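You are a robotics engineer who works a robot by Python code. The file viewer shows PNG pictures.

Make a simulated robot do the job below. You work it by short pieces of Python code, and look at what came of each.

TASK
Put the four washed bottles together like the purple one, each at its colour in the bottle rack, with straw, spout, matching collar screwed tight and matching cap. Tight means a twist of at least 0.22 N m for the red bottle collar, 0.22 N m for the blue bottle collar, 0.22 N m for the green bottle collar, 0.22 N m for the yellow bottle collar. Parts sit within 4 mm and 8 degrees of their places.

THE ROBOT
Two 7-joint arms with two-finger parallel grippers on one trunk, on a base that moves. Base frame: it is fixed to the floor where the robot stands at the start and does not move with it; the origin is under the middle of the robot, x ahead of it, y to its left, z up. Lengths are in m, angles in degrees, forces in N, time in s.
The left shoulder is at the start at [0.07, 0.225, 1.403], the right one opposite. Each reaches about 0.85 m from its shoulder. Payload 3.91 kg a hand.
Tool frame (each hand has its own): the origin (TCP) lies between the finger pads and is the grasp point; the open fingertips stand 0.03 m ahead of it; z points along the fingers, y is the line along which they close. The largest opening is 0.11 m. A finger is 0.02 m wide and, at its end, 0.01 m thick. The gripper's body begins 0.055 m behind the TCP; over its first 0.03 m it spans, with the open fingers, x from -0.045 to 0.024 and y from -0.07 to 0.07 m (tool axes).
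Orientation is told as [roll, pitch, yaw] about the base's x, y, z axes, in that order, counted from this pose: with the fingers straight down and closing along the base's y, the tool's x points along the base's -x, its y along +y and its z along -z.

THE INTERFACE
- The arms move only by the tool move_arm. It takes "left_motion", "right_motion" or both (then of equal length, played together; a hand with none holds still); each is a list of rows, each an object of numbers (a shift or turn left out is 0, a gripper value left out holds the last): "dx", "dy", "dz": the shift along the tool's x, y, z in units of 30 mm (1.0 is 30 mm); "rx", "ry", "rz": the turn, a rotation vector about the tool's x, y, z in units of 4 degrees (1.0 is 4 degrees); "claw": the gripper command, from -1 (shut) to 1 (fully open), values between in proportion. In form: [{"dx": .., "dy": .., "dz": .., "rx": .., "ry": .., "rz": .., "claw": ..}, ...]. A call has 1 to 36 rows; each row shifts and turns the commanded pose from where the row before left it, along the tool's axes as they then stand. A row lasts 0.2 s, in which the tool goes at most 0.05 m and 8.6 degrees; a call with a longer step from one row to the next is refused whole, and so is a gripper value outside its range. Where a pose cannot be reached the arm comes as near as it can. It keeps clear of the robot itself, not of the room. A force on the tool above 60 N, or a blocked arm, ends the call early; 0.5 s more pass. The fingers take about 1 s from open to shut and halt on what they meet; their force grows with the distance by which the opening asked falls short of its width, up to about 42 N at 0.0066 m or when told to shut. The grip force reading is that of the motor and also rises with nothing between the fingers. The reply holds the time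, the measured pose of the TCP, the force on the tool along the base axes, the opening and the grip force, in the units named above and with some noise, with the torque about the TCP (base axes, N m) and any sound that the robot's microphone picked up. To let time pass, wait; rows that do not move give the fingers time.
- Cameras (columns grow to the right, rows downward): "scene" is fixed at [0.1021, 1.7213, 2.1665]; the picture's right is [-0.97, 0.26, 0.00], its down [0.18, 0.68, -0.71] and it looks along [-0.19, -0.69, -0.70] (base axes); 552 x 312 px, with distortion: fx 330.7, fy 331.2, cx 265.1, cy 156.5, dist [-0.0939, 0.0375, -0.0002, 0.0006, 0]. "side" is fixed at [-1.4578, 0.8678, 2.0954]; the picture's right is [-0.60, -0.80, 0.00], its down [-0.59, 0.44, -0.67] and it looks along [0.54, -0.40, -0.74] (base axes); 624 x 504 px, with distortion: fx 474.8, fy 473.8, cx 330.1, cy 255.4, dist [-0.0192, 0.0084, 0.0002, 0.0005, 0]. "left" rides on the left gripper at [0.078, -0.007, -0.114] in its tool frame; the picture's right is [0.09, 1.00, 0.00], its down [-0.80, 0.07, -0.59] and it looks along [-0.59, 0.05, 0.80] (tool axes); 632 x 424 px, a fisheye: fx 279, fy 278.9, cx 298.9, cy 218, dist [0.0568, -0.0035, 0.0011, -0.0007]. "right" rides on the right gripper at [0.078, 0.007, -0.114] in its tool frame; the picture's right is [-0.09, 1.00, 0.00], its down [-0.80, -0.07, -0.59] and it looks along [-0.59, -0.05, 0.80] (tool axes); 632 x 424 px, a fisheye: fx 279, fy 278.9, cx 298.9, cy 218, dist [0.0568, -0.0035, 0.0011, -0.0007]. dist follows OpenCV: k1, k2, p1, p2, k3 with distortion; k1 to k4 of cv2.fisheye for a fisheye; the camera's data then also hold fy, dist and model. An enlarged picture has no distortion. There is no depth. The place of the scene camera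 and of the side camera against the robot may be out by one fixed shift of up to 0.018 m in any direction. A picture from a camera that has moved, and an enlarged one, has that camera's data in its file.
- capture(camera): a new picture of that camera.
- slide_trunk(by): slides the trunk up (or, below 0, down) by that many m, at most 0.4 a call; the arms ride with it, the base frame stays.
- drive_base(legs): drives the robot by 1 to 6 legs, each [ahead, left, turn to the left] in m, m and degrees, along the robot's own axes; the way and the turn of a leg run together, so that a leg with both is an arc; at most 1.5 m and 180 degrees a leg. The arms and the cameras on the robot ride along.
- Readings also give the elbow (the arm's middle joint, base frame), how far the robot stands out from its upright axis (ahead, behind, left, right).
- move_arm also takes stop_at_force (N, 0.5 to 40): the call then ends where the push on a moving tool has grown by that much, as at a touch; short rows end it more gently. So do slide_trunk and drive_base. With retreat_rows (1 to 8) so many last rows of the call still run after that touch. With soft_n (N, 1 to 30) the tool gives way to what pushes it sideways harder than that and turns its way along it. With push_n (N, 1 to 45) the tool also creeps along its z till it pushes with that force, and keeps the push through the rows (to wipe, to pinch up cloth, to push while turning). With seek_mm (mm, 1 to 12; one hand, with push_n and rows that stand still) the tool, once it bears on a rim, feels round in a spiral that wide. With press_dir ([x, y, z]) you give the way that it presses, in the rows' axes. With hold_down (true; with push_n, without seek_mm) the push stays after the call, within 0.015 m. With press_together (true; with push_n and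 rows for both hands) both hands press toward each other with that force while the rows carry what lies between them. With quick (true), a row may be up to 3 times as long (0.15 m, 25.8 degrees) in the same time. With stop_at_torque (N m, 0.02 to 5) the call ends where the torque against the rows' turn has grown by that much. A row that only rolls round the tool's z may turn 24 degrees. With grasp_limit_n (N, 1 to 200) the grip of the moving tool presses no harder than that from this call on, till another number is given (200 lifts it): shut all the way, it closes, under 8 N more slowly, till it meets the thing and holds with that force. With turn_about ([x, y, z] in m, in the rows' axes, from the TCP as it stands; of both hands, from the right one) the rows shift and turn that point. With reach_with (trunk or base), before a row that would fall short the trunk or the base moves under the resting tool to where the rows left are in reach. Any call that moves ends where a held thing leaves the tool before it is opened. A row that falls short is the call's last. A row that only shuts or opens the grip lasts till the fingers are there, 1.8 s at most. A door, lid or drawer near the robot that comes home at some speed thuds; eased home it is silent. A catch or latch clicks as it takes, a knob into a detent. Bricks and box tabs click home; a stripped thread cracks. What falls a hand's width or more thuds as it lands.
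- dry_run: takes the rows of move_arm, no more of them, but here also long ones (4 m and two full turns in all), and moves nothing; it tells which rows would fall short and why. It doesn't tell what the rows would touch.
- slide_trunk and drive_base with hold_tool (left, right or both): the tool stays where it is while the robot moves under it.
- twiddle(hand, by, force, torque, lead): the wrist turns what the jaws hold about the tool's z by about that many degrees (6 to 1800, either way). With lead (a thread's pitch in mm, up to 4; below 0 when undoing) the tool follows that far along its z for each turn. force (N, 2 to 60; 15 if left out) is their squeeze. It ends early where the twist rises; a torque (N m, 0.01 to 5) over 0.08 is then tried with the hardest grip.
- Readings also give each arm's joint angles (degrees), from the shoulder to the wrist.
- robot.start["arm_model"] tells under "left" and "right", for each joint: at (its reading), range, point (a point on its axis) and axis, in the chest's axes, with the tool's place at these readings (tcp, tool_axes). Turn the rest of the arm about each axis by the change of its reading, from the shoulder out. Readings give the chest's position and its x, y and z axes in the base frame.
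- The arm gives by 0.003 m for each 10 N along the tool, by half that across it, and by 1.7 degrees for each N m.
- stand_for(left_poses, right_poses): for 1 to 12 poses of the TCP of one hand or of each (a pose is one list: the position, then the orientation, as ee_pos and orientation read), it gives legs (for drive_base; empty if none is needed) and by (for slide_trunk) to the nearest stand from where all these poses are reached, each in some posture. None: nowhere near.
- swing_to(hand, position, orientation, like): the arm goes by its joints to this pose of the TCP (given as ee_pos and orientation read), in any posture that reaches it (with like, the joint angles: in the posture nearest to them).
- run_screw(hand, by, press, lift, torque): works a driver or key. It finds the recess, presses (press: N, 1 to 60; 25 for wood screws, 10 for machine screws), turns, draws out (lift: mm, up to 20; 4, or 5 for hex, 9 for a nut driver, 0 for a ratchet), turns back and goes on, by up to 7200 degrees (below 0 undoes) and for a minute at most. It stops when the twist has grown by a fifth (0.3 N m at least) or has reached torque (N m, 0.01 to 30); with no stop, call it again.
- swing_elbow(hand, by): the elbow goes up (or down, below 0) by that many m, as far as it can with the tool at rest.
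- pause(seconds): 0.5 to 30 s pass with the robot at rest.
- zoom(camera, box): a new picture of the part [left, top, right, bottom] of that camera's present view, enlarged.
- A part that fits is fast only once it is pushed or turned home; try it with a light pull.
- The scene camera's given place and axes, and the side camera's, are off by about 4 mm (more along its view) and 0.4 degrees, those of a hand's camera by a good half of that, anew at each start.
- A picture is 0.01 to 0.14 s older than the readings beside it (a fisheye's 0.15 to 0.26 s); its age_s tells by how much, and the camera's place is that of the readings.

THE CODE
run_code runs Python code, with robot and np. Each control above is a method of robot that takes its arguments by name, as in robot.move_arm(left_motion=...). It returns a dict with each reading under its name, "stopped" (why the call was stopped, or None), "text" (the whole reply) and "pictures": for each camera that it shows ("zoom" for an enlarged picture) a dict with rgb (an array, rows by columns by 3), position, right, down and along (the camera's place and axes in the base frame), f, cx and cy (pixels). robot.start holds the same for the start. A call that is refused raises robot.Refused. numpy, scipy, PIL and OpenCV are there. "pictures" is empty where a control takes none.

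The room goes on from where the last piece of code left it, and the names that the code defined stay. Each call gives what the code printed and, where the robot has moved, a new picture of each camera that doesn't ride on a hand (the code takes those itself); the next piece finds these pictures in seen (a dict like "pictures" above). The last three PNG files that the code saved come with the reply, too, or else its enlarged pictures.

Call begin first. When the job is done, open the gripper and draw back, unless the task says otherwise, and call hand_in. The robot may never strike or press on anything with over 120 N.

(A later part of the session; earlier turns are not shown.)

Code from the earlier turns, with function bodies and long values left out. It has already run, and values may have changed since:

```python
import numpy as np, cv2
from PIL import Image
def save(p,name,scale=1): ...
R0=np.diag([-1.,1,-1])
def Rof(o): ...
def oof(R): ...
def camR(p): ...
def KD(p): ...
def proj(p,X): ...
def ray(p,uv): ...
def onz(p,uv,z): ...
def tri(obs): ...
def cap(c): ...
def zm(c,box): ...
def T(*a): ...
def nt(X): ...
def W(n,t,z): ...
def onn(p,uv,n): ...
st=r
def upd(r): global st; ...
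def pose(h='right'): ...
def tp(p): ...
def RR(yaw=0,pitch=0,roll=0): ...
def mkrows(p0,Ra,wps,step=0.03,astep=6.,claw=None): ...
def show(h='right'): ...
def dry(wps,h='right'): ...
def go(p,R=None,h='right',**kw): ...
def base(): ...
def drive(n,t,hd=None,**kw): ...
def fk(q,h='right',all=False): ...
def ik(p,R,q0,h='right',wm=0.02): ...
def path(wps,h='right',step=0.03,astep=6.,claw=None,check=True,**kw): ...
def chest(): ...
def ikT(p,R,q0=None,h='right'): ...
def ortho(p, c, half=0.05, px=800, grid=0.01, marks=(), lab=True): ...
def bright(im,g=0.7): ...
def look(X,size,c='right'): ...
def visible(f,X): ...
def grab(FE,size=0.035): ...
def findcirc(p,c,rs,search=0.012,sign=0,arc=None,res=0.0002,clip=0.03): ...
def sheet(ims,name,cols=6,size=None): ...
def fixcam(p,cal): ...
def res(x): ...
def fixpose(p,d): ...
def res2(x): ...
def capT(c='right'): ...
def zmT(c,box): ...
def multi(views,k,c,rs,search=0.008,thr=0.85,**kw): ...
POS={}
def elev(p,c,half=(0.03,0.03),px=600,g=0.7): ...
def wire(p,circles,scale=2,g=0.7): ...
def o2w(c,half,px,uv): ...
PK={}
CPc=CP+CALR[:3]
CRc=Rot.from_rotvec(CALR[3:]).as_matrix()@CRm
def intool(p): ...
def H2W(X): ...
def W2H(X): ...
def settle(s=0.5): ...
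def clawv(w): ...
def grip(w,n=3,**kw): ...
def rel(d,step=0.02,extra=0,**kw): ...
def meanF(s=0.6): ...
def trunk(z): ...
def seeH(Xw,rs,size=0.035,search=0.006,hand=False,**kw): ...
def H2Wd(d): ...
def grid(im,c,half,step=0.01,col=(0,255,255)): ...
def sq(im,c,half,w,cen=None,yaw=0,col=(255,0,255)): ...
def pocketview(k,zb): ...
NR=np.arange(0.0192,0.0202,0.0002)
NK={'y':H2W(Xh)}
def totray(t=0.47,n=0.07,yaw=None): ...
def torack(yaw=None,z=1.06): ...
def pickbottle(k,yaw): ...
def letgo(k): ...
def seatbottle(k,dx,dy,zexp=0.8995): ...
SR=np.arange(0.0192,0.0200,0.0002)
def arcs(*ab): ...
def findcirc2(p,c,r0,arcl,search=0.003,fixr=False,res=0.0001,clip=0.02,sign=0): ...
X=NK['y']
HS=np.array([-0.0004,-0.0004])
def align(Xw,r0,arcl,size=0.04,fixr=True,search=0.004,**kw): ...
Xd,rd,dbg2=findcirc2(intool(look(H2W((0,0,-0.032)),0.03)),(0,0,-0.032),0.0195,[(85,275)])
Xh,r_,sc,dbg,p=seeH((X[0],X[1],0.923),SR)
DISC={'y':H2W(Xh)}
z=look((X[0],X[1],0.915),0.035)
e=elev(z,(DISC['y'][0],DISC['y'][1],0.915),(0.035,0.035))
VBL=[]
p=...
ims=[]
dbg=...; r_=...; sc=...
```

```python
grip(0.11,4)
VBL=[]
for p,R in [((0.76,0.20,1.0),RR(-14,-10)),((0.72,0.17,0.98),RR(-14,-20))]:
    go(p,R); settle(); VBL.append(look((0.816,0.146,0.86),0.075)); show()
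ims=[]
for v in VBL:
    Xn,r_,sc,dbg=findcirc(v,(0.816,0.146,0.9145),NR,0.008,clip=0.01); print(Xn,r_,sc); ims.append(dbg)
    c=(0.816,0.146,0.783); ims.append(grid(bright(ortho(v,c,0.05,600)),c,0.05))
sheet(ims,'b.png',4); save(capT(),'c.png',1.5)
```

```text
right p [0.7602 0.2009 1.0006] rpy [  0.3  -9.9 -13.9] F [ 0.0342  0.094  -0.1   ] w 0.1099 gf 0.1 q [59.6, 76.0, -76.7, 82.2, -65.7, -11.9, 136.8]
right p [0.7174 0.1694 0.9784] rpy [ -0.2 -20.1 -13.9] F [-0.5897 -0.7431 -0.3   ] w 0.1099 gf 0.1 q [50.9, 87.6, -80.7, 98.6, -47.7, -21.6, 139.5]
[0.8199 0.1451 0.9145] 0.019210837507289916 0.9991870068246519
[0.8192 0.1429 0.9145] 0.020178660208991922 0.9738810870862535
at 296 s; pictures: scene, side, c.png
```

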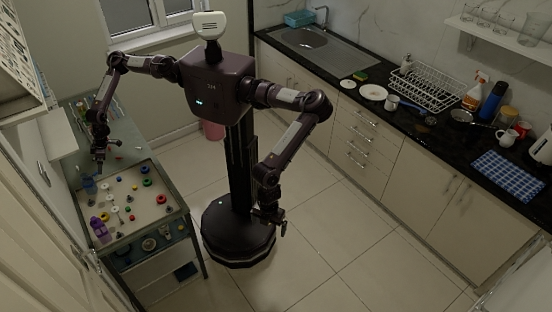

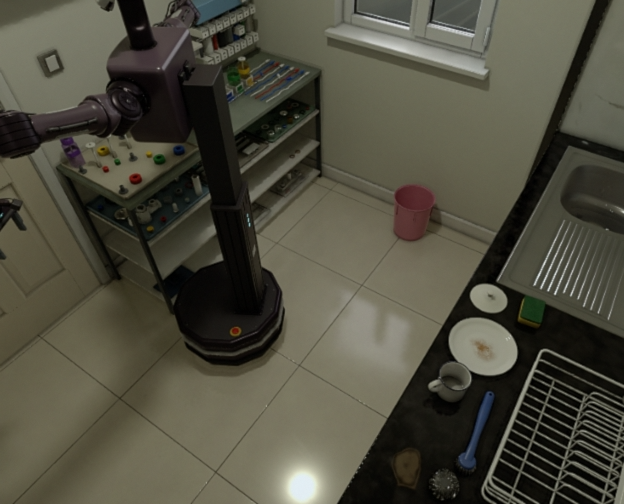

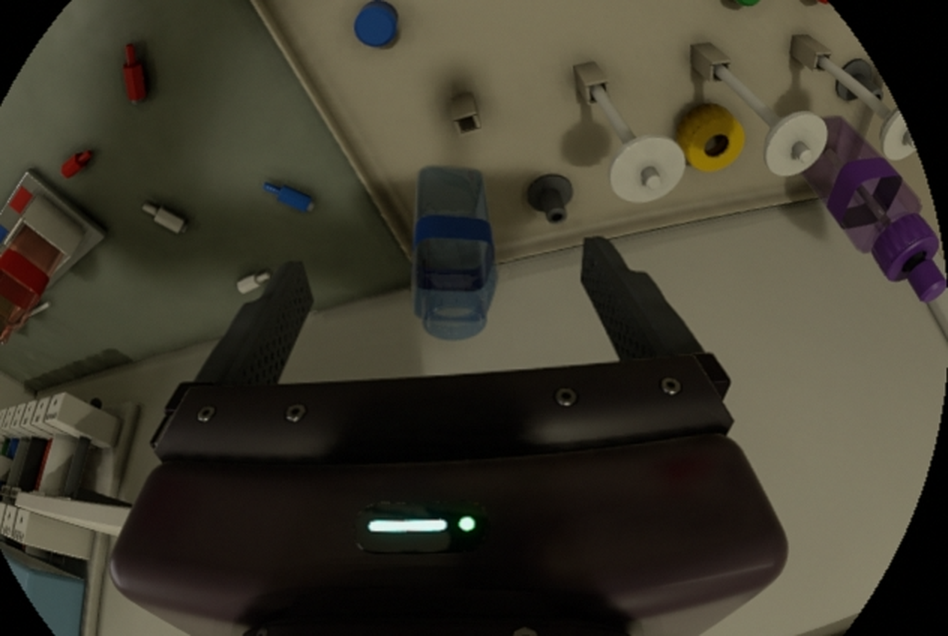

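```python
sheet(ims,'b.png',2)
VS=capT()
print(proj(VS,[(0.779,0.10,1.049),(0.779,0.10,1.03),(0.779,-0.32,1.049)])*1.5)
z=zm('scene',[30,90,150,200]); Image.fromarray(bright(z['rgb'])).resize((1104,630)).save('a.png')
```

```text
[[344.8474 549.3432]
 [346.7568 507.7142]
 [ 16.3423 504.3925]]
at 296 s; pictures: b.png, a.png
```

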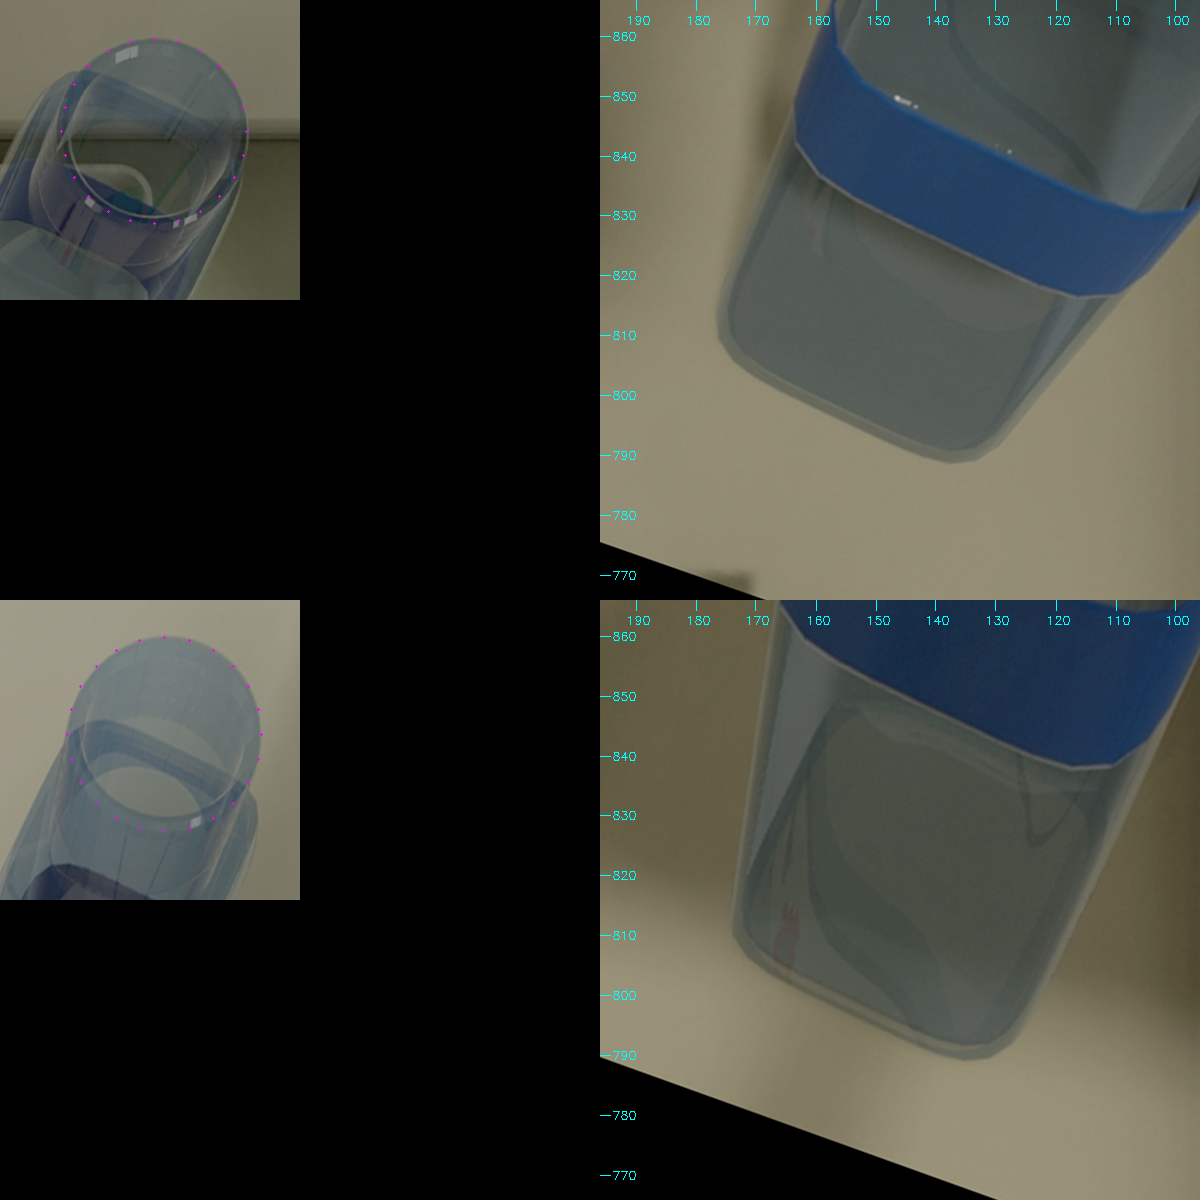

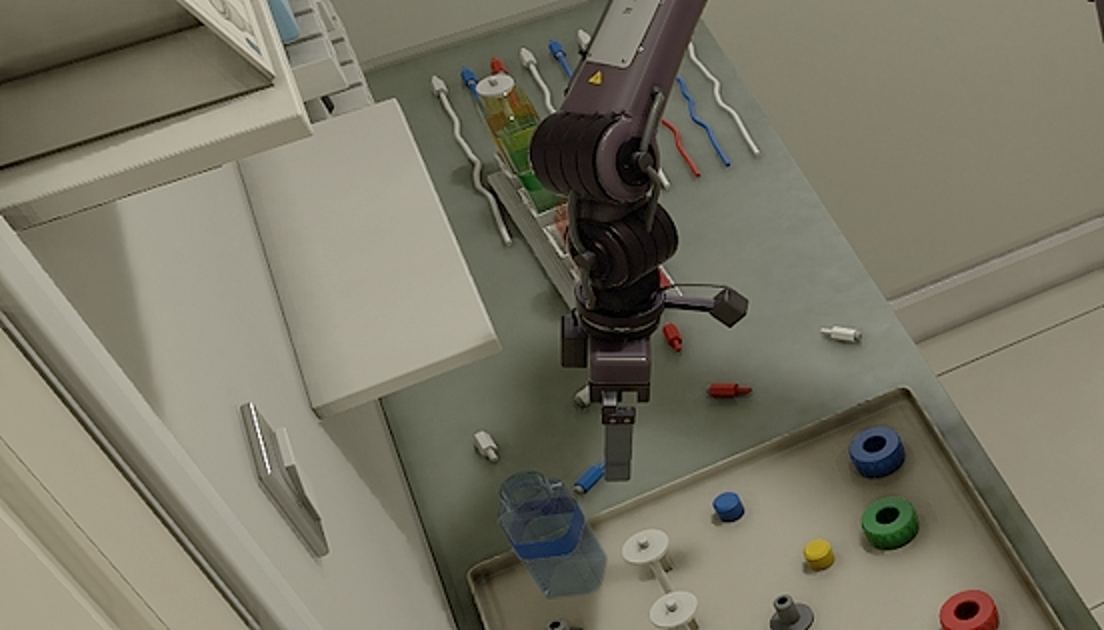

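```python
RH=R0.copy()
def settilt(a):
    global RH; RH=RR(0,a)
def intool(p):
    q=dict(p); q['position']=RH@CPc; A=RH@CRc
    q['right'],q['down'],q['along']=A[:,0],A[:,1],A[:,2]; return q
def H2W(X): p,R=pose(); return p+R@RH.T@np.array(X)
def W2H(X): p,R=pose(); return RH@R.T@(np.array(X)-p)
def H2Wd(d): p,R=pose(); return R@RH.T@np.array(d)
settilt(-35); Rb=RR(-24,-35); G=np.array([0.8195,0.144,0.883]); ax=Rb[:,2]
print(dry([(G-ax*0.10,Rb),(G,Rb),(G+[0,0,0.04],Rb)])['text'])
path([(G-ax*0.11,Rb)],claw=clawv(0.075)); settle(1.0); show()
r=go(G-ax*0.06,Rb,step=0.01,stop_at_force=5); settle(); show()
Xh,r_,sc,dbg,p=seeH((G[0],G[1],0.9145),NR,clip=0.01); print(Xh,r_,sc,H2W(Xh),W2H((G[0],G[1],0.9145)))
p=intool(look((G[0],G[1],0.85),0.06)); c=W2H((G[0],G[1],0.783)); print(c)
sheet([dbg,sq(grid(bright(ortho(p,c,0.045,720)),c,0.045),c,0.045,0.054)],'b.png'); save(capT(),'c.png',1.5)
z=zm('scene',[30,110,150,210]); Image.fromarray(bright(z['rgb'])).resize((1104,630)).save('a.png')
```

```text
every row is in reach
right p [0.7636 0.1694 0.9747] rpy [ -0.3 -34.7 -24.2] F [ 1.1874 -0.5386  0.1   ] w 0.0858 gf 0.2 q [49.1, 81.5, -81.0, 94.8, -40.4, -38.7, 146.5]
right p [0.7876 0.1589 0.932 ] rpy [  0.2 -35.2 -23.9] F [ 0.4868 -0.7093 -0.8   ] w 0.08 gf 0.0 q [47.7, 75.4, -84.9, 83.5, -31.4, -35.0, 141.0]
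[ 0.0332 -0.0004 -0.0176] 0.019635970679159457 0.9395685525548145 [0.8179 0.1452 0.9145] [ 0.0351 -0.0008 -0.0176]
[ 0.0346 -0.0012 -0.1491]
at 302 s; pictures: scene, side, b.png, c.png, a.png
```

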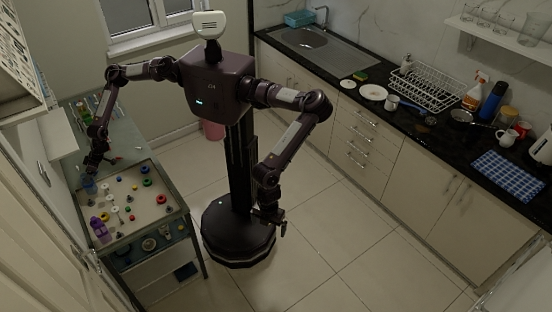

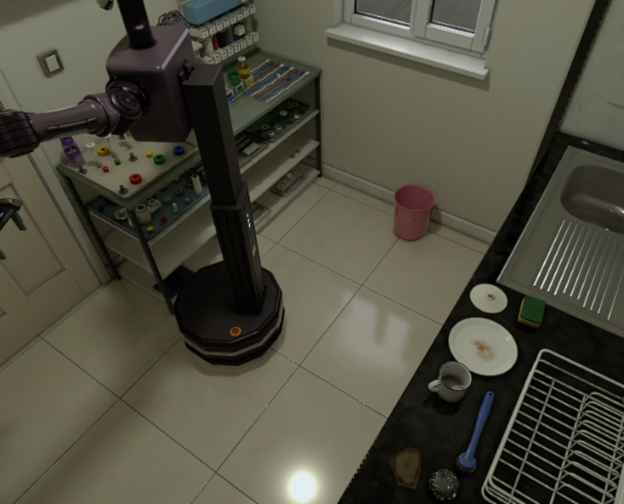

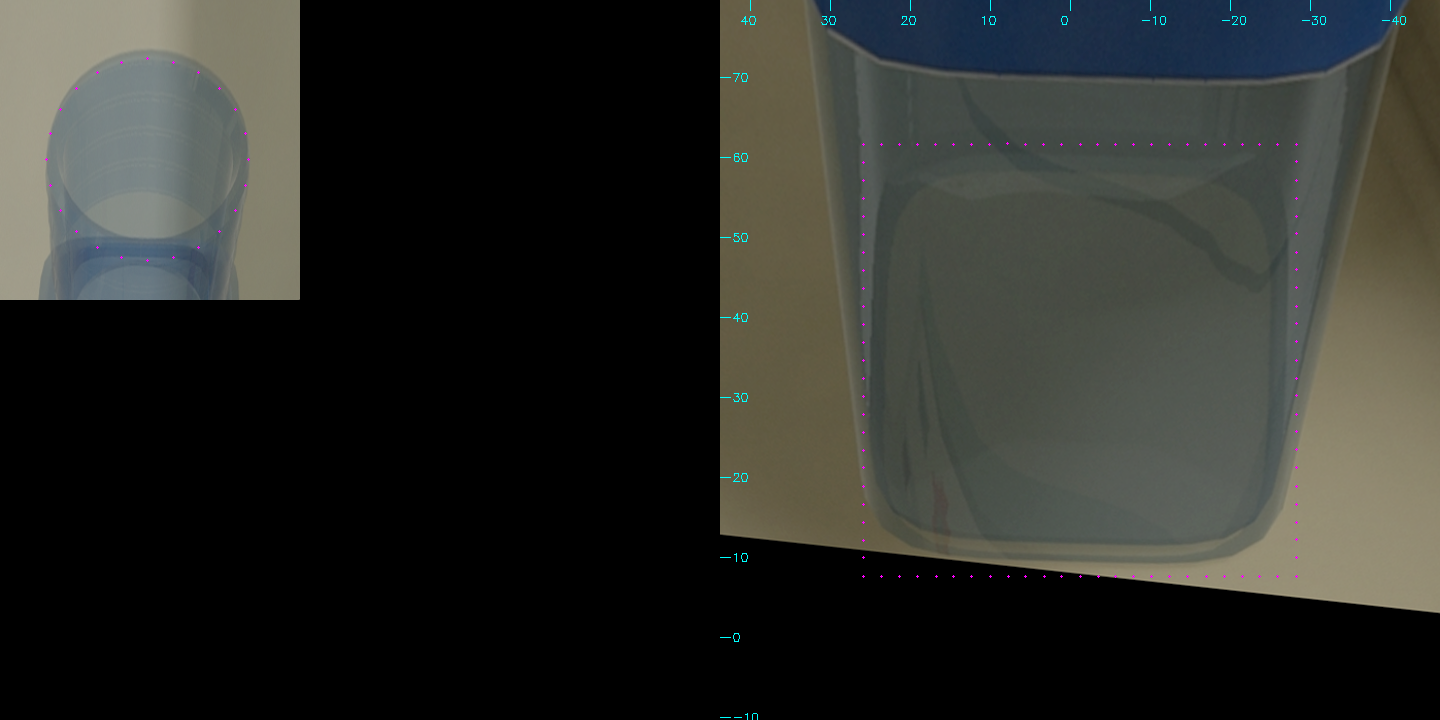

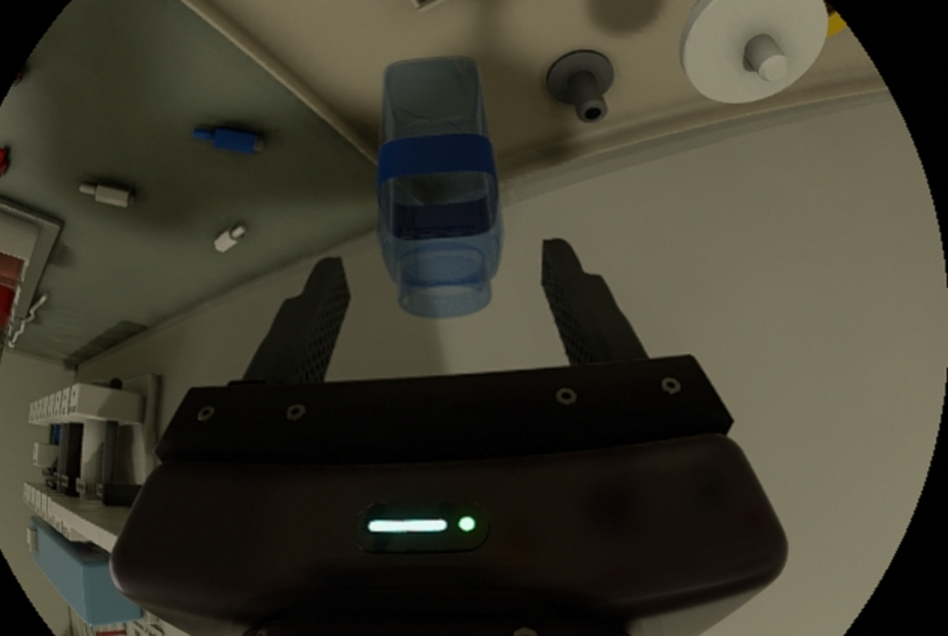

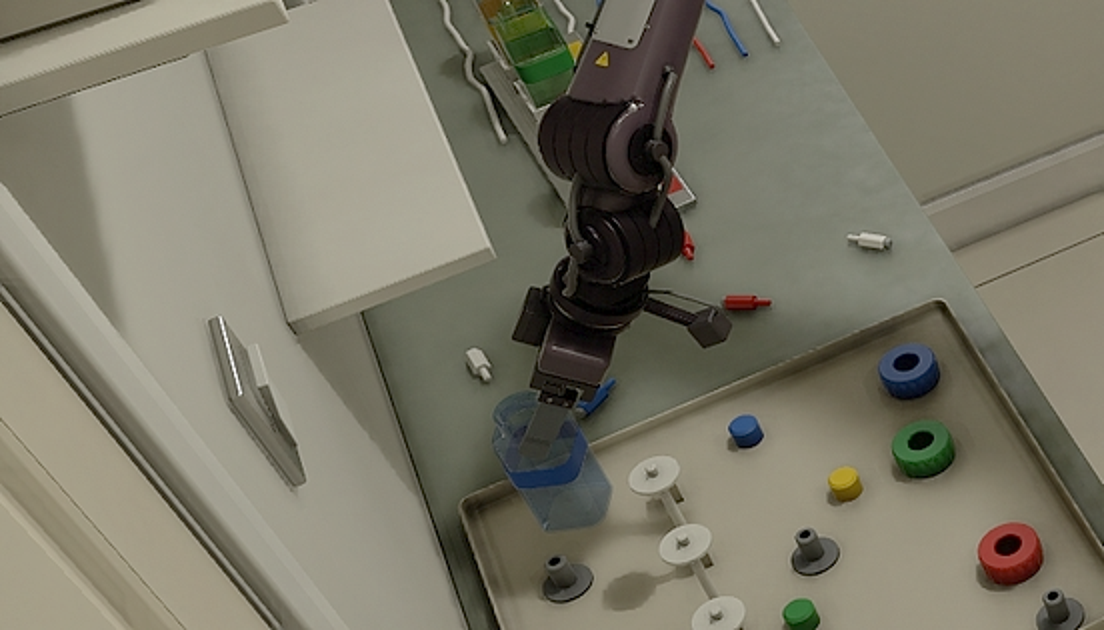

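```python
r=rel(H2Wd([0.035,-0.0009,-0.049]),step=0.005,stop_at_force=5); settle(); show(); assert not r['stopped']
grip(0,3,grasp_limit_n=18); show(); print(meanF()); zg=pose()[0][2]
r=rel(-ax*0.03+[0,0,0.02],step=0.005,stop_at_force=6); show(); print(meanF()); assert not r['stopped']
r=rel(-ax*0.09,step=0.01,stop_at_force=6); show(); assert not r['stopped']
save(capT(),'c.png',1.5)
go((0.64,0.24,1.05),RR(4.3,-35)); drive(0.09,-0.20)
path([((PK['b'][0]-0.002,PK['b'][1],1.04),RR(4.3,-35)),((PK['b'][0]-0.002,PK['b'][1],0.95),RR(4.3,-35))],step=0.01,stop_at_force=5); settle(); show()
p=pocketview('b',0.783-zg); print(zg); save(capT(),'b.png',1.5)
```

```text
right p [0.8192 0.1434 0.883 ] rpy [  0.1 -35.3 -24. ] F [ 0.094  -0.0342  1.3   ] w 0.075 gf 0.1 q [48.2, 66.4, -90.2, 67.0, -24.9, -27.9, 137.9]
right p [0.819  0.1432 0.8833] rpy [  0.5 -35.1 -24.1] F [ 0.4101 -0.0428  0.6   ] w 0.0541 gf 16.2 q [48.2, 66.6, -90.0, 67.1, -25.0, -27.7, 137.9]
[0.2085 0.105  0.95  ]
right p [0.8042 0.1492 0.9279] rpy [  0.4 -35.1 -24.2] F [ 0.2308  0.3417 -0.3   ] w 0.0541 gf 16.1 q [50.0, 74.1, -87.0, 79.1, -30.6, -32.0, 139.8]
[-0.1735 -0.2135 -0.62  ]
right p [0.7568 0.1709 1.0002] rpy [  0.4 -35.1 -24.2] F [-0.1195  0.2563 -1.    ] w 0.0541 gf 15.9 q [52.5, 85.2, -82.0, 100.0, -43.1, -38.9, 148.4]
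base [ 0.0893 -0.1969 29.4   ]
right p [ 0.6803 -0.3271  0.9489] rpy [ -0.1 -34.8   4.7] F [-0.1879  0.0684  0.1   ] w 0.0541 gf 16.0 q [45.1, 78.8, -86.1, 108.3, -21.5, -42.2, 120.8]
pocket in hand [ 0.0028 -0.     -0.1274]
0.8833
at 330 s; pictures: scene, side, c.png, a.png, b.png
```

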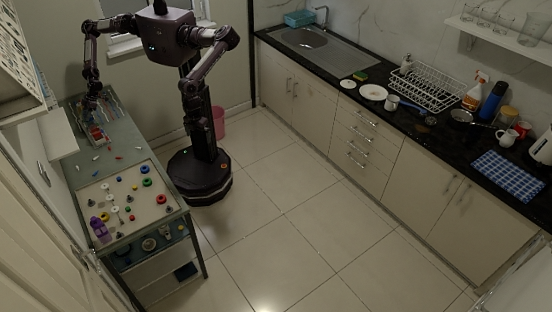

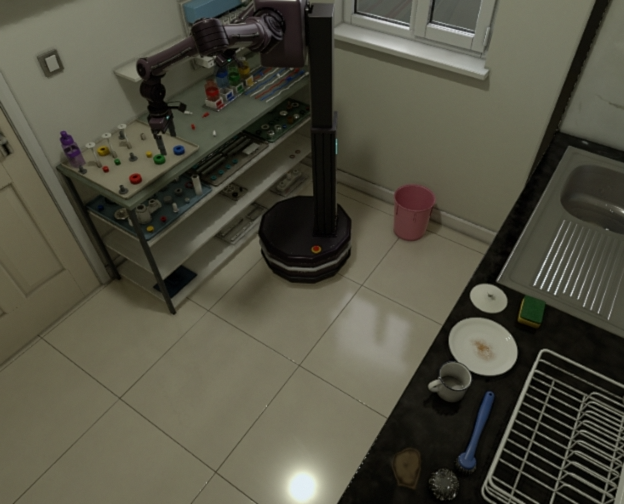

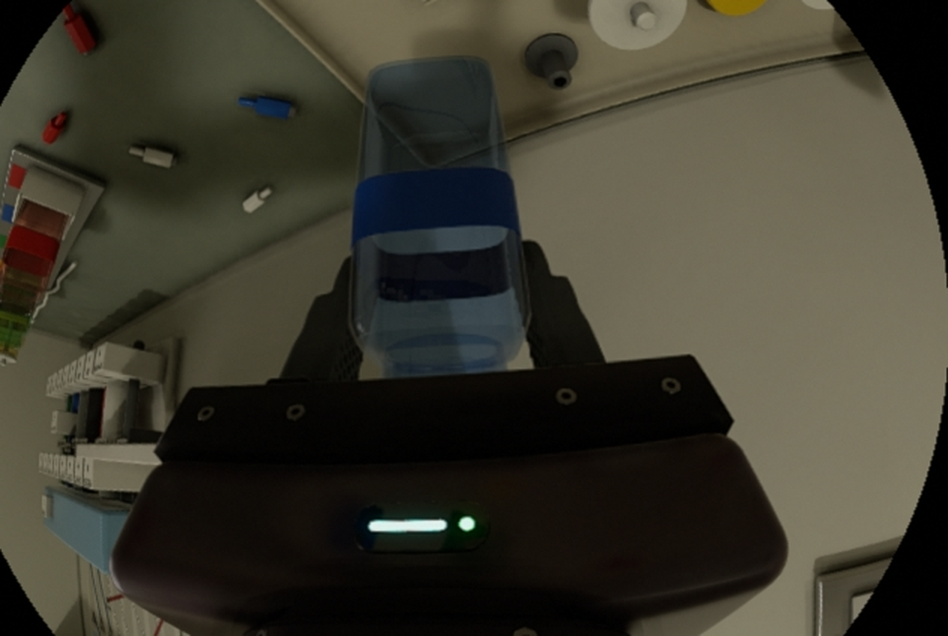

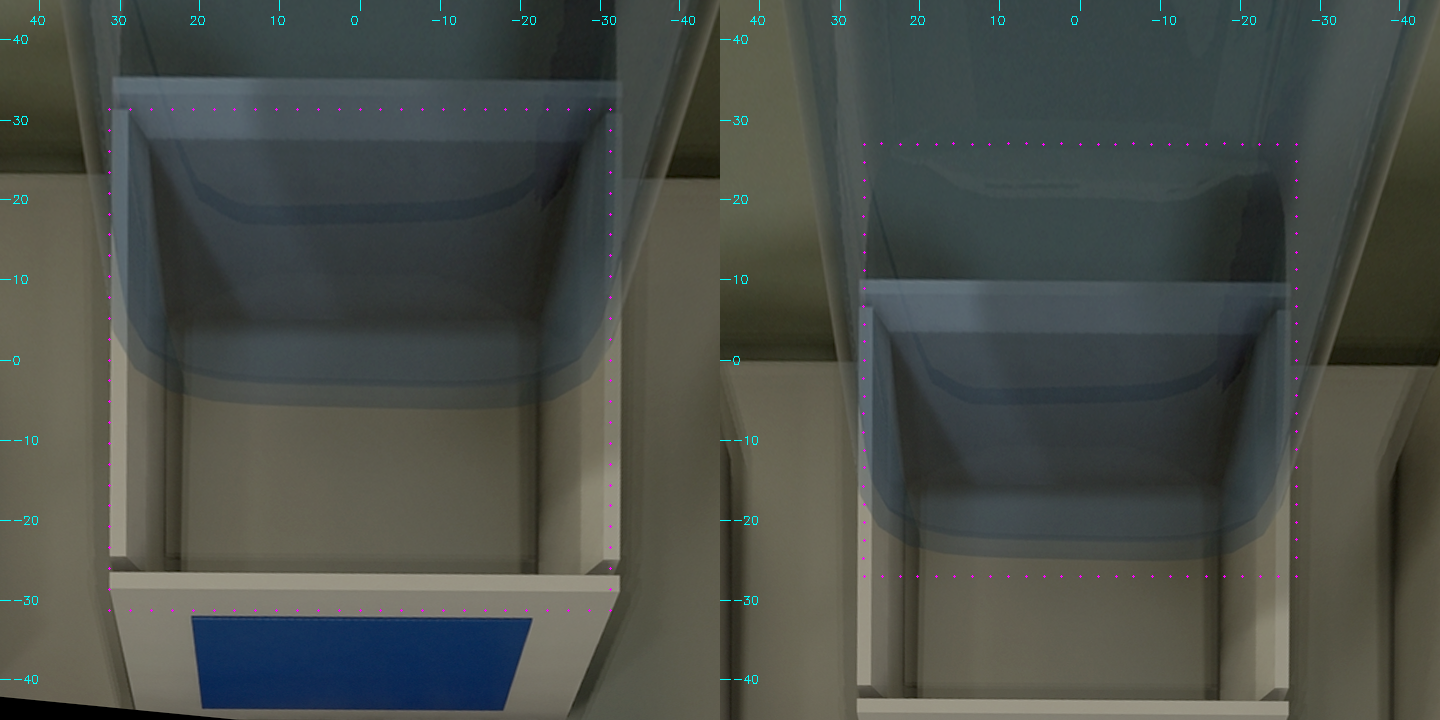

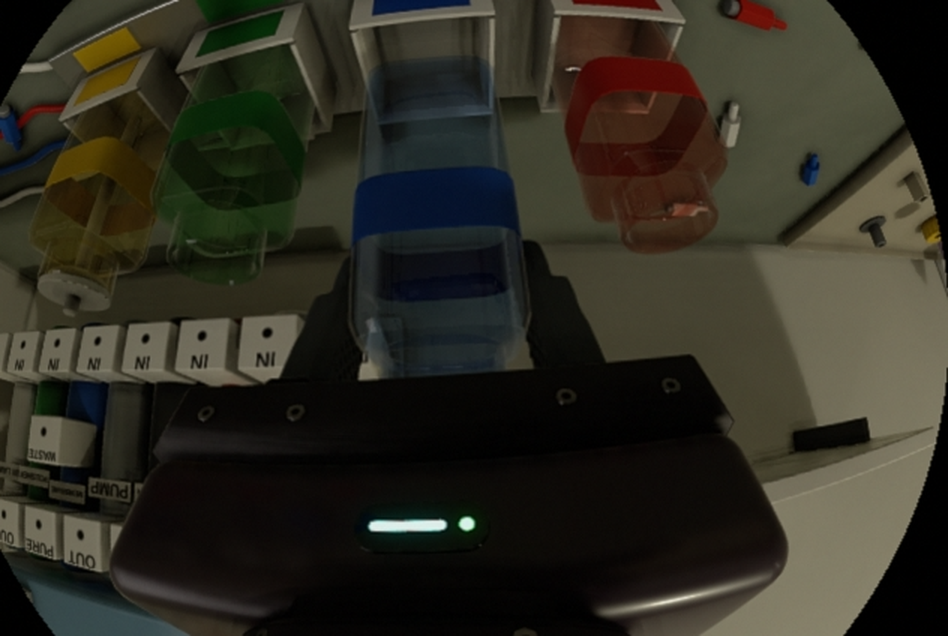

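```python
rel(H2Wd([0.0013,-0.001,0])+[0,0,-0.021],step=0.005,stop_at_force=5); settle(); show()
p=pocketview('b',0.783-zg)
```

```text
right p [ 0.6803 -0.3271  0.9272] rpy [ -0.2 -34.7   4.3] F [-0.2135  0.2905 -0.6   ] w 0.0541 gf 15.9 q [43.3, 76.2, -87.1, 104.8, -18.0, -42.0, 119.3]
pocket in hand [ 0.003   0.0001 -0.1057]
at 332 s; pictures: scene, side, a.png
```

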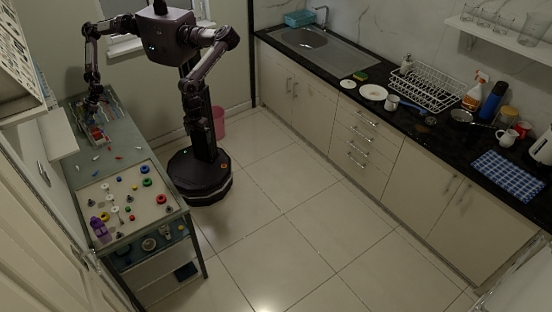

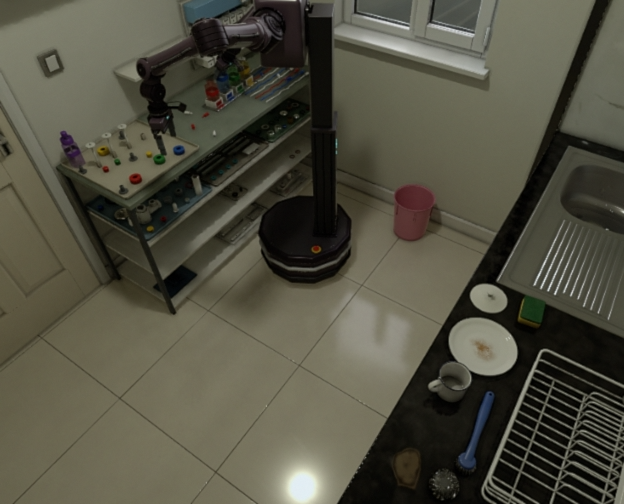

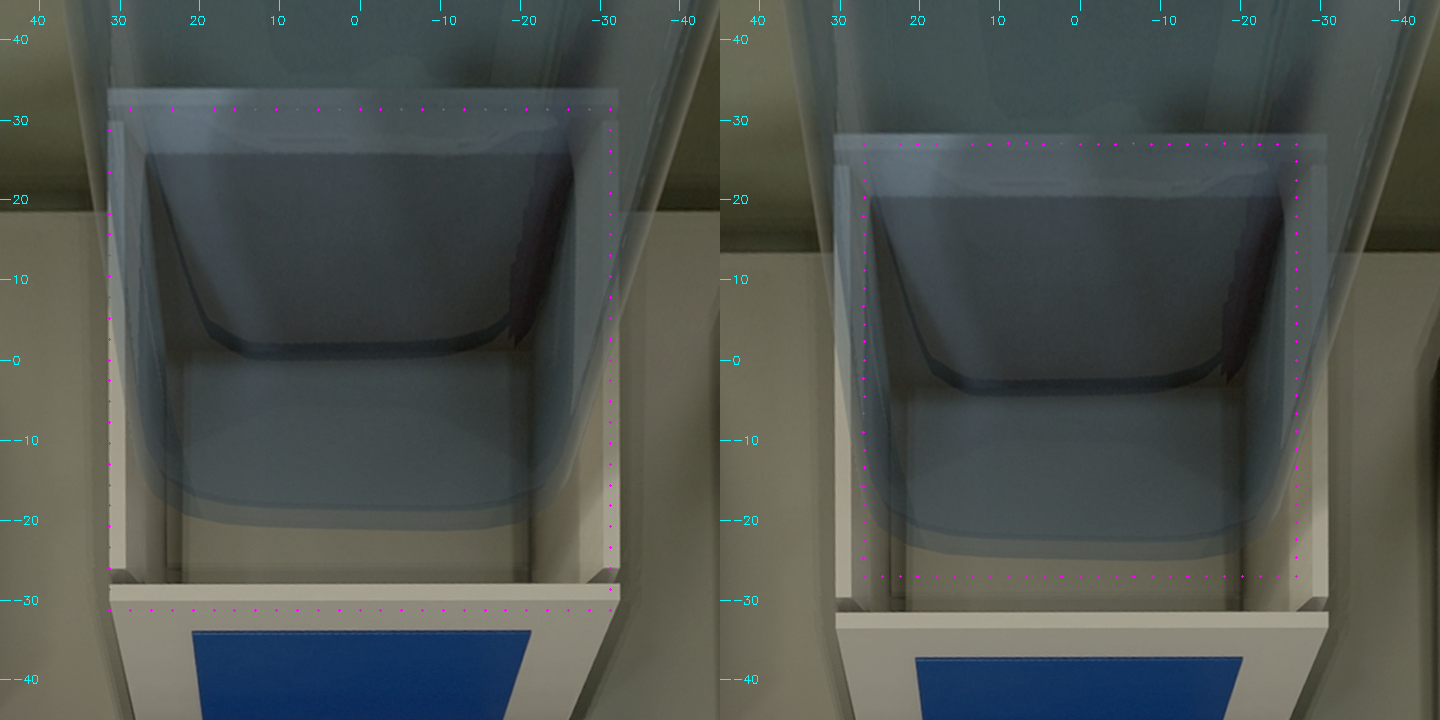

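```python
seatbottle('b',0.0,-0.0007,zexp=0.8895)
grip(0.064,3); show(); ax=pose()[1][:,2]
r=rel(-ax*0.08,step=0.005,stop_at_force=4); assert not r['stopped']
settilt(0)
path([((0.65,-0.33,1.02),RR(10,-15)),((0.68,-0.33,1.0),RR(20))],claw=clawv(0.11)); settle(1.0)
for k in 'rbg':
    Xh,r_,sc,dbg,p=seeH((PK[k][0],PK[k][1],0.920),NR,clip=0.01); print(k,H2W(Xh),r_,sc)
    if k=='b': NK[k]=H2W(Xh)
save(capT(),'b.png',1.5)
```

```text
right p [ 0.6823 -0.3267  0.8963] rpy [ -0.4 -34.9   4.3] F [ 0.8709 -1.7004  0.1   ] w 0.054 gf 15.6 q [43.7, 72.5, -91.8, 99.8, -12.6, -41.1, 117.5]
[ 1.177 -1.035  0.17 ]
STOPPED: stopped in row 10 (right hand): the force on the tool changed by as much as was asked; the commanded pose now lies on the row's line, as far along as the tool got
right p [ 0.6813 -0.3263  0.8891] rpy [ -0.5 -35.    4.4] F [ 2.3237 -0.6329 -0.9   ] w 0.054 gf 15.7 q [43.0, 71.5, -92.0, 98.5, -11.4, -41.0, 117.0]
[ 1.3599 -0.9419 -0.47  ]
right p [ 0.6807 -0.3279  0.8882] rpy [ -0.  -35.1   4.2] F [0.5811 0.427  0.4   ] w 0.0639 gf 0.1 q [42.8, 71.7, -92.2, 98.6, -10.5, -40.8, 116.7]
r [ 0.6744 -0.2387  0.92  ] 0.01980671990996888 0.9031071888330711
b [ 0.6803 -0.328   0.92  ] 0.01975508289367849 0.9993789544830524
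g [ 0.6869 -0.4183  0.92  ] 0.01976565107554668 0.9858804684581876
at 346 s; pictures: scene, side, b.png
```

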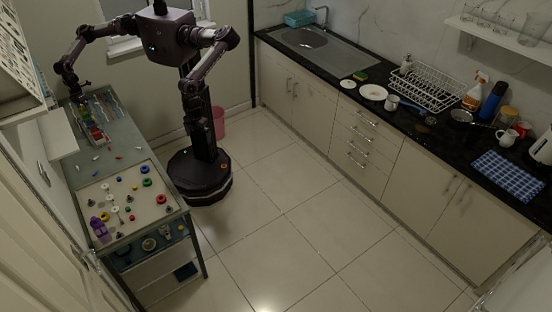

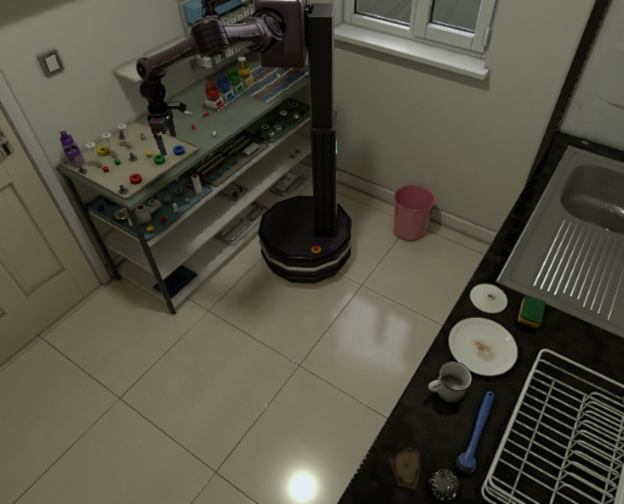

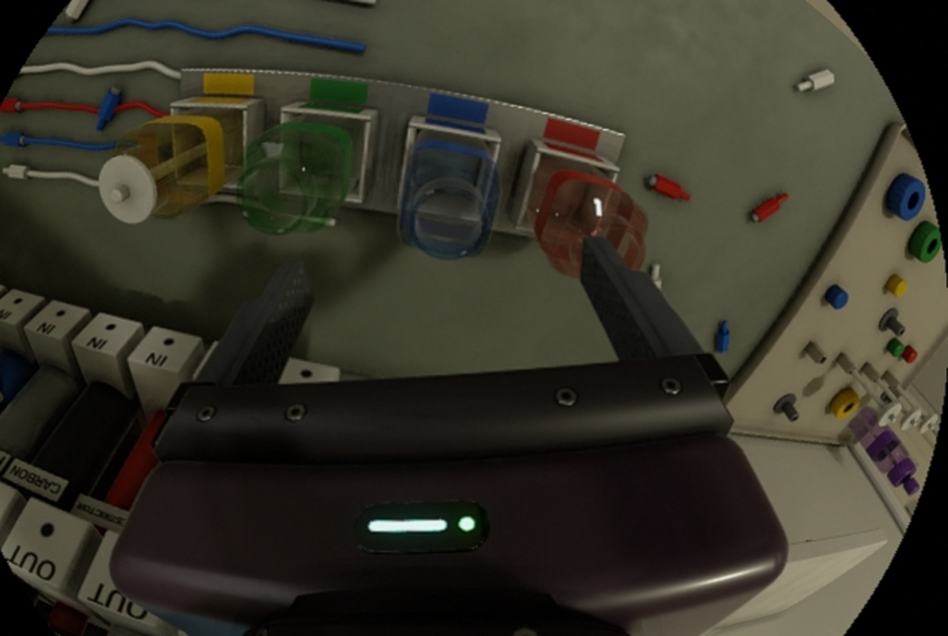

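```python
def pickstraw(k,tb):
    X=POS[k]; totray(tb,0.11,yaw=20); grip(0.04,2)
    path([((X[0]-0.03,X[1],1.0),RR(20)),((X[0],X[1],0.965),RR(20))]); settle()
    Xh,r_,sc,dbg,p=seeH((X[0],X[1],0.9005),SR); print(Xh,r_,sc,H2W(Xh)); assert sc>0.8 and np.hypot(*Xh[:2])<0.005
    grip(0.02,4); settle()
    Xh,r_,sc,dbg,p=seeH((X[0],X[1],0.9005),SR); print(Xh,r_,sc)
    rel(H2Wd([Xh[0],Xh[1],0])+[0,0,0.940-pose()[0][2]]); settle()
    r=rel([0,0,-0.014],step=0.001,stop_at_force=2.5); show(); assert r['stopped'] and abs(pose()[0][2]-0.931)<0.003
    settle(); p=intool(look(H2W((0,0,-0.03)),0.03))
    Xh,r_,dbg=findcirc2(p,(0,0,-0.032),0.0195,[(125,235),(-20,20)]); print(Xh,r_); assert np.hypot(*Xh[:2])<0.0035
    rel(H2Wd([0,Xh[1],0])+[0,0,0.0005]); settle()
    grip(0,4,grasp_limit_n=12); show(); assert 0.005<st['right_grip_width']<0.009
    r=rel([0,0,0.045],step=0.005,stop_at_force=6); assert not r['stopped']; settle()
    p=intool(look(H2W((0,0,-0.06)),0.05))
    Xh,r_,dbg2=findcirc2(p,(0,0,-0.032),0.0195,[(85,275),(-8,8)],fixr=True); print('held',Xh,r_)
    go((0.68,X[1],1.01),RR(20))
    return Xh,[dbg,dbg2]
def placestraw(k,HS):
    torack(20,z=1.09); X=NK[k]; ims=[]
    go((X[0],X[1],1.085),RR(20)); settle()
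    for dz in (-0.05,-0.066):
        p=intool(look(H2W(W2H(X)),0.04))
        Xh,r_,sc,dbg=findcirc(p,W2H((X[0],X[1],0.9197)),NR,0.005,clip=0.01); print(Xh,r_,sc,H2W(Xh)); ims.append(dbg)
        assert np.hypot(*Xh[:2])<0.005
        r=rel(H2Wd([Xh[0]-HS[0],Xh[1]-HS[1],0])+[0,0,dz],step=0.005,stop_at_force=3); settle(); assert not r['stopped']
    show(); r=rel([0,0,-0.02],step=0.001,stop_at_force=2.5); show(); print(meanF())
    p=intool(look(H2W((0,0,-0.04)),0.035)); ims.append(bright(p['rgb'],0.6))
    return ims,bool(r['stopped']) and abs(pose()[0][2]-0.9555)<0.0025
def dropstraw(k):
    X=NK[k]; grip(0.04,4); rel([0,0,0.04]); settle()
    Xh,r_,sc,dbg,p=seeH((X[0],X[1],0.9235),SR); print('disc',H2W(Xh),r_,sc); DISC[k]=H2W(Xh); return dbg
HS,i1=pickstraw('st2',0.43); i2,ok=placestraw('g',HS); print(ok)
if ok: i2.append(dropstraw('g'))
sheet(i1+i2,'a.png',3,450)
```

```text
base [ 0.1121  0.4314 29.3   ]
[-0.0012  0.0014 -0.0633] 0.019419828902692282 0.9735372108385758 [0.7476 0.2676 0.9005]
[-0.0009  0.001  -0.0634] 0.01949078709446923 0.8906219977691291
STOPPED: stopped in row 12 (right hand): the force on the tool changed by as much as was asked; the commanded pose now lies on the row's line, as far along as the tool got
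right p [0.7474 0.2686 0.9322] rpy [ 0.2  0.1 20.2] F [ 0.2391 -0.5127 -0.3   ] w 0.0203 gf 0.0 q [55.1, 61.7, -75.0, 69.4, -69.1, -8.8, 103.1]
[ 0.0006 -0.0025 -0.032 ] 0.019440542471640218
right p [0.748  0.2658 0.9325] rpy [ 0.1  0.  20.1] F [-0.2909 -1.384   1.8   ] w 0.0065 gf 32.4 q [55.1, 61.9, -74.9, 69.3, -68.9, -8.9, 102.8]
held [-0.0001  0.0003 -0.032 ] 0.019499935799386595
base [ 0.0872 -0.2031 29.2   ]
[ 0.0006  0.0019 -0.1655] 0.019653833724116724 0.9403589458122643 [ 0.687  -0.4173  0.9197]
[-0.0045  0.0003 -0.115 ] 0.019496579730588375 0.9626246399820374 [ 0.6845 -0.4187  0.9197]
right p [ 0.6844 -0.418   0.9703] rpy [ 0.   0.1 20.1] F [0.2052 0.5638 0.1   ] w 0.0065 gf 32.1 q [70.7, 76.2, -97.2, 85.8, -63.7, -2.6, 108.5]
STOPPED: stopped in row 15 (right hand): the force on the tool changed by as much as was asked; the commanded pose now lies on the row's line, as far along as the tool got
right p [ 0.6842 -0.4179  0.9568] rpy [ 0.   0.1 20.1] F [-0.3676 -0.7176 -1.1   ] w 0.0065 gf 32.7 q [69.1, 75.2, -97.5, 84.4, -61.7, -2.6, 108.3]
[ 0.41   -0.2769 -0.05  ]
True
disc [ 0.689  -0.4187  0.9235] 0.019858201705346343 0.9718072893471761
at 397 s; pictures: scene, side, a.png
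```

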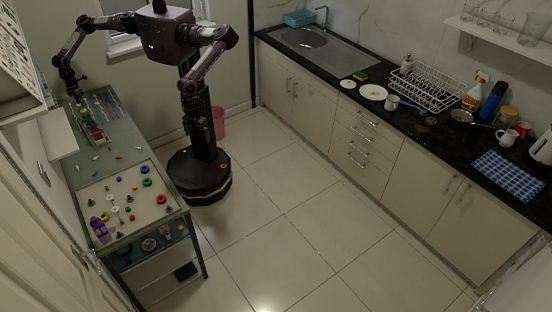

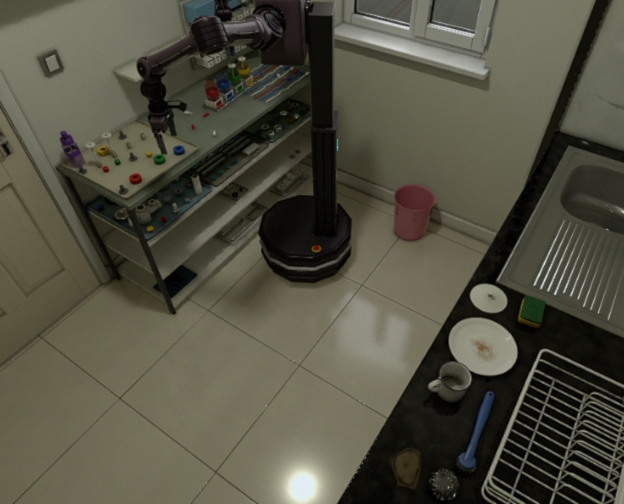

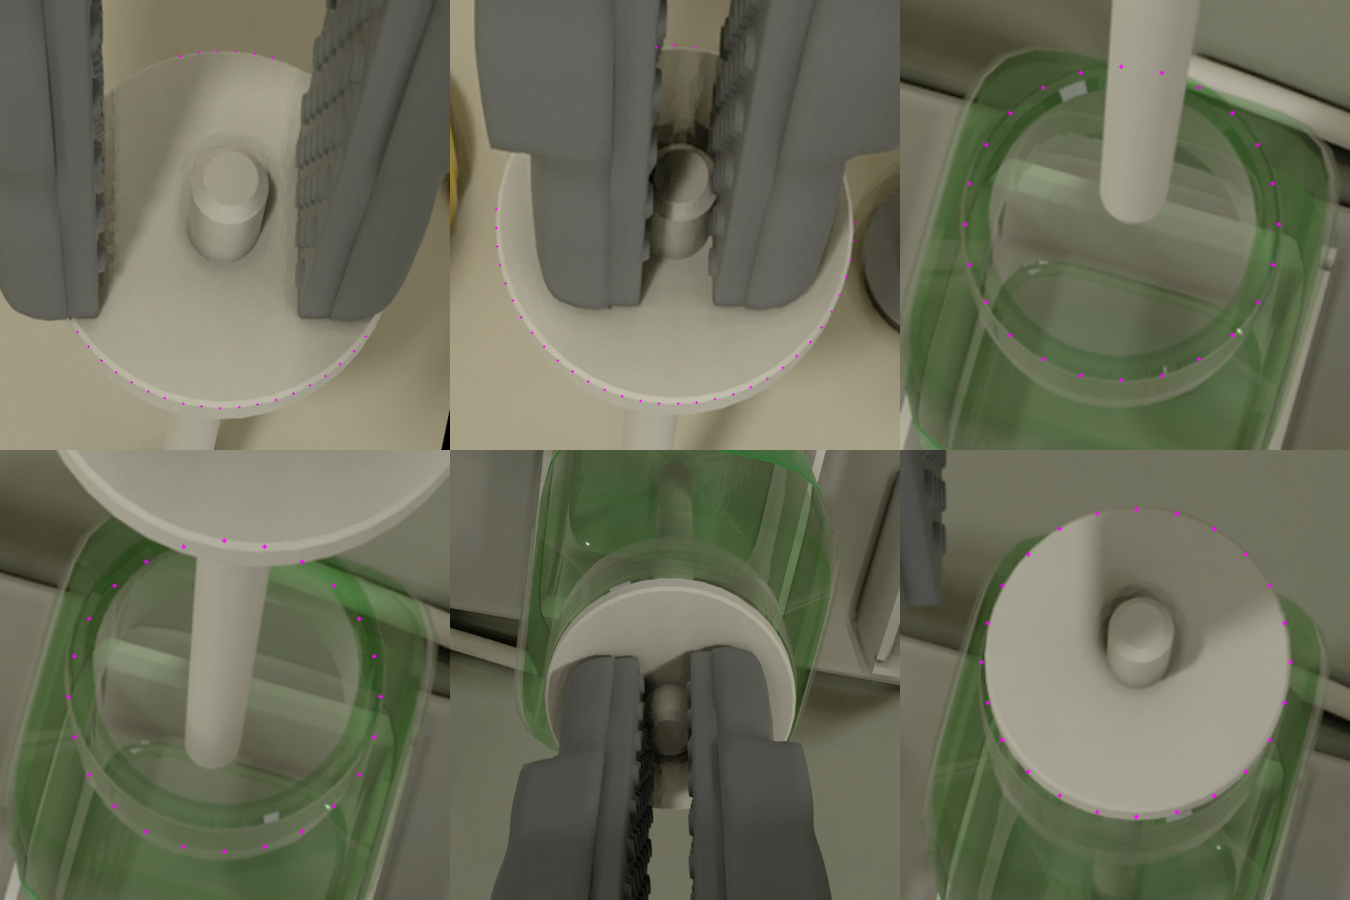

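```python
def placestraw(k,HS):
    torack(20,z=1.09); X=NK[k]; ims=[]
    go((X[0],X[1],1.085),RR(20)); rel([0,0,-0.012]); settle()
    p=intool(look(H2W(W2H(X)),0.04))
    Xh,r_,sc,dbg=findcirc(p,W2H((X[0],X[1],0.9197)),NR,0.0025,clip=0.01); print(Xh,r_,sc,H2W(Xh)); ims.append(dbg)
    assert np.linalg.norm((H2W(Xh)-X)[:2])<0.0025
    r=rel(H2Wd([Xh[0]-HS[0],Xh[1]-HS[1],0])+[0,0,0.969-pose()[0][2]],step=0.005,stop_at_force=3); settle(); assert not r['stopped']
    show(); r=rel([0,0,-0.02],step=0.001,stop_at_force=2.5); show(); print(meanF())
    p=intool(look(H2W((0,0,-0.04)),0.035)); ims.append(bright(p['rgb'],0.6))
    return ims,bool(r['stopped']) and abs(pose()[0][2]-0.9558)<0.0025
HS,i1=pickstraw('st3',0.50); i2,ok=placestraw('b',HS); print(ok)
if ok: i2.append(dropstraw('b'))
sheet(i1+i2,'a.png',3,450)
```

```text
base [ 0.1124  0.502  29.    ]
[-0.0026 -0.0003 -0.0635] 0.019281179783097763 0.9815874507920461 [0.7468 0.3526 0.9005]
[-0.0016 -0.0012 -0.0656] 0.019513029639079495 0.9051806829794028
STOPPED: stopped in row 10 (right hand): the force on the tool changed by as much as was asked; the commanded pose now lies on the row's line, as far along as the tool got
right p [0.748  0.3536 0.9323] rpy [ 0.1  0.1 19.9] F [ 0.3075 -0.3247 -1.    ] w 0.0201 gf 0.0 q [65.2, 59.5, -91.5, 68.7, -63.9, -3.2, 107.9]
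[ 0.0002  0.0013 -0.032 ] 0.019398655489862728
right p [0.7477 0.3531 0.9326] rpy [ 0.1 -0.3 20. ] F [-1.1276  0.4104 -0.1   ] w 0.0066 gf 33.0 q [65.1, 59.9, -91.4, 69.4, -63.6, -3.6, 108.1]
held [ 0.0009  0.0005 -0.032 ] 0.019499966186476057
base [ 0.0884 -0.1993 29.5   ]
[-0.0004  0.0014 -0.1537] 0.019745720191655727 0.9349124836119139 [ 0.6808 -0.3275  0.9197]
right p [ 0.6787 -0.3259  0.968 ] rpy [-0.1  0.  19.8] F [-0.3932 -0.4954  0.2   ] w 0.0066 gf 32.6 q [68.2, 65.4, -93.1, 85.6, -66.2, -7.3, 118.6]
STOPPED: stopped in row 14 (right hand): the force on the tool changed by as much as was asked; the commanded pose now lies on the row's line, as far along as the tool got
right p [ 0.6797 -0.3246  0.9568] rpy [-0.2  0.  19.8] F [ 0.2477 -0.1966  0.    ] w 0.0066 gf 32.7 q [67.0, 64.5, -93.4, 84.2, -64.7, -7.5, 118.1]
[-0.046   0.3999 -0.23  ]
True
disc [ 0.6816 -0.3266  0.9235] 0.01975608939171221 0.98250532931139
at 441 s; pictures: scene, side, a.png
```

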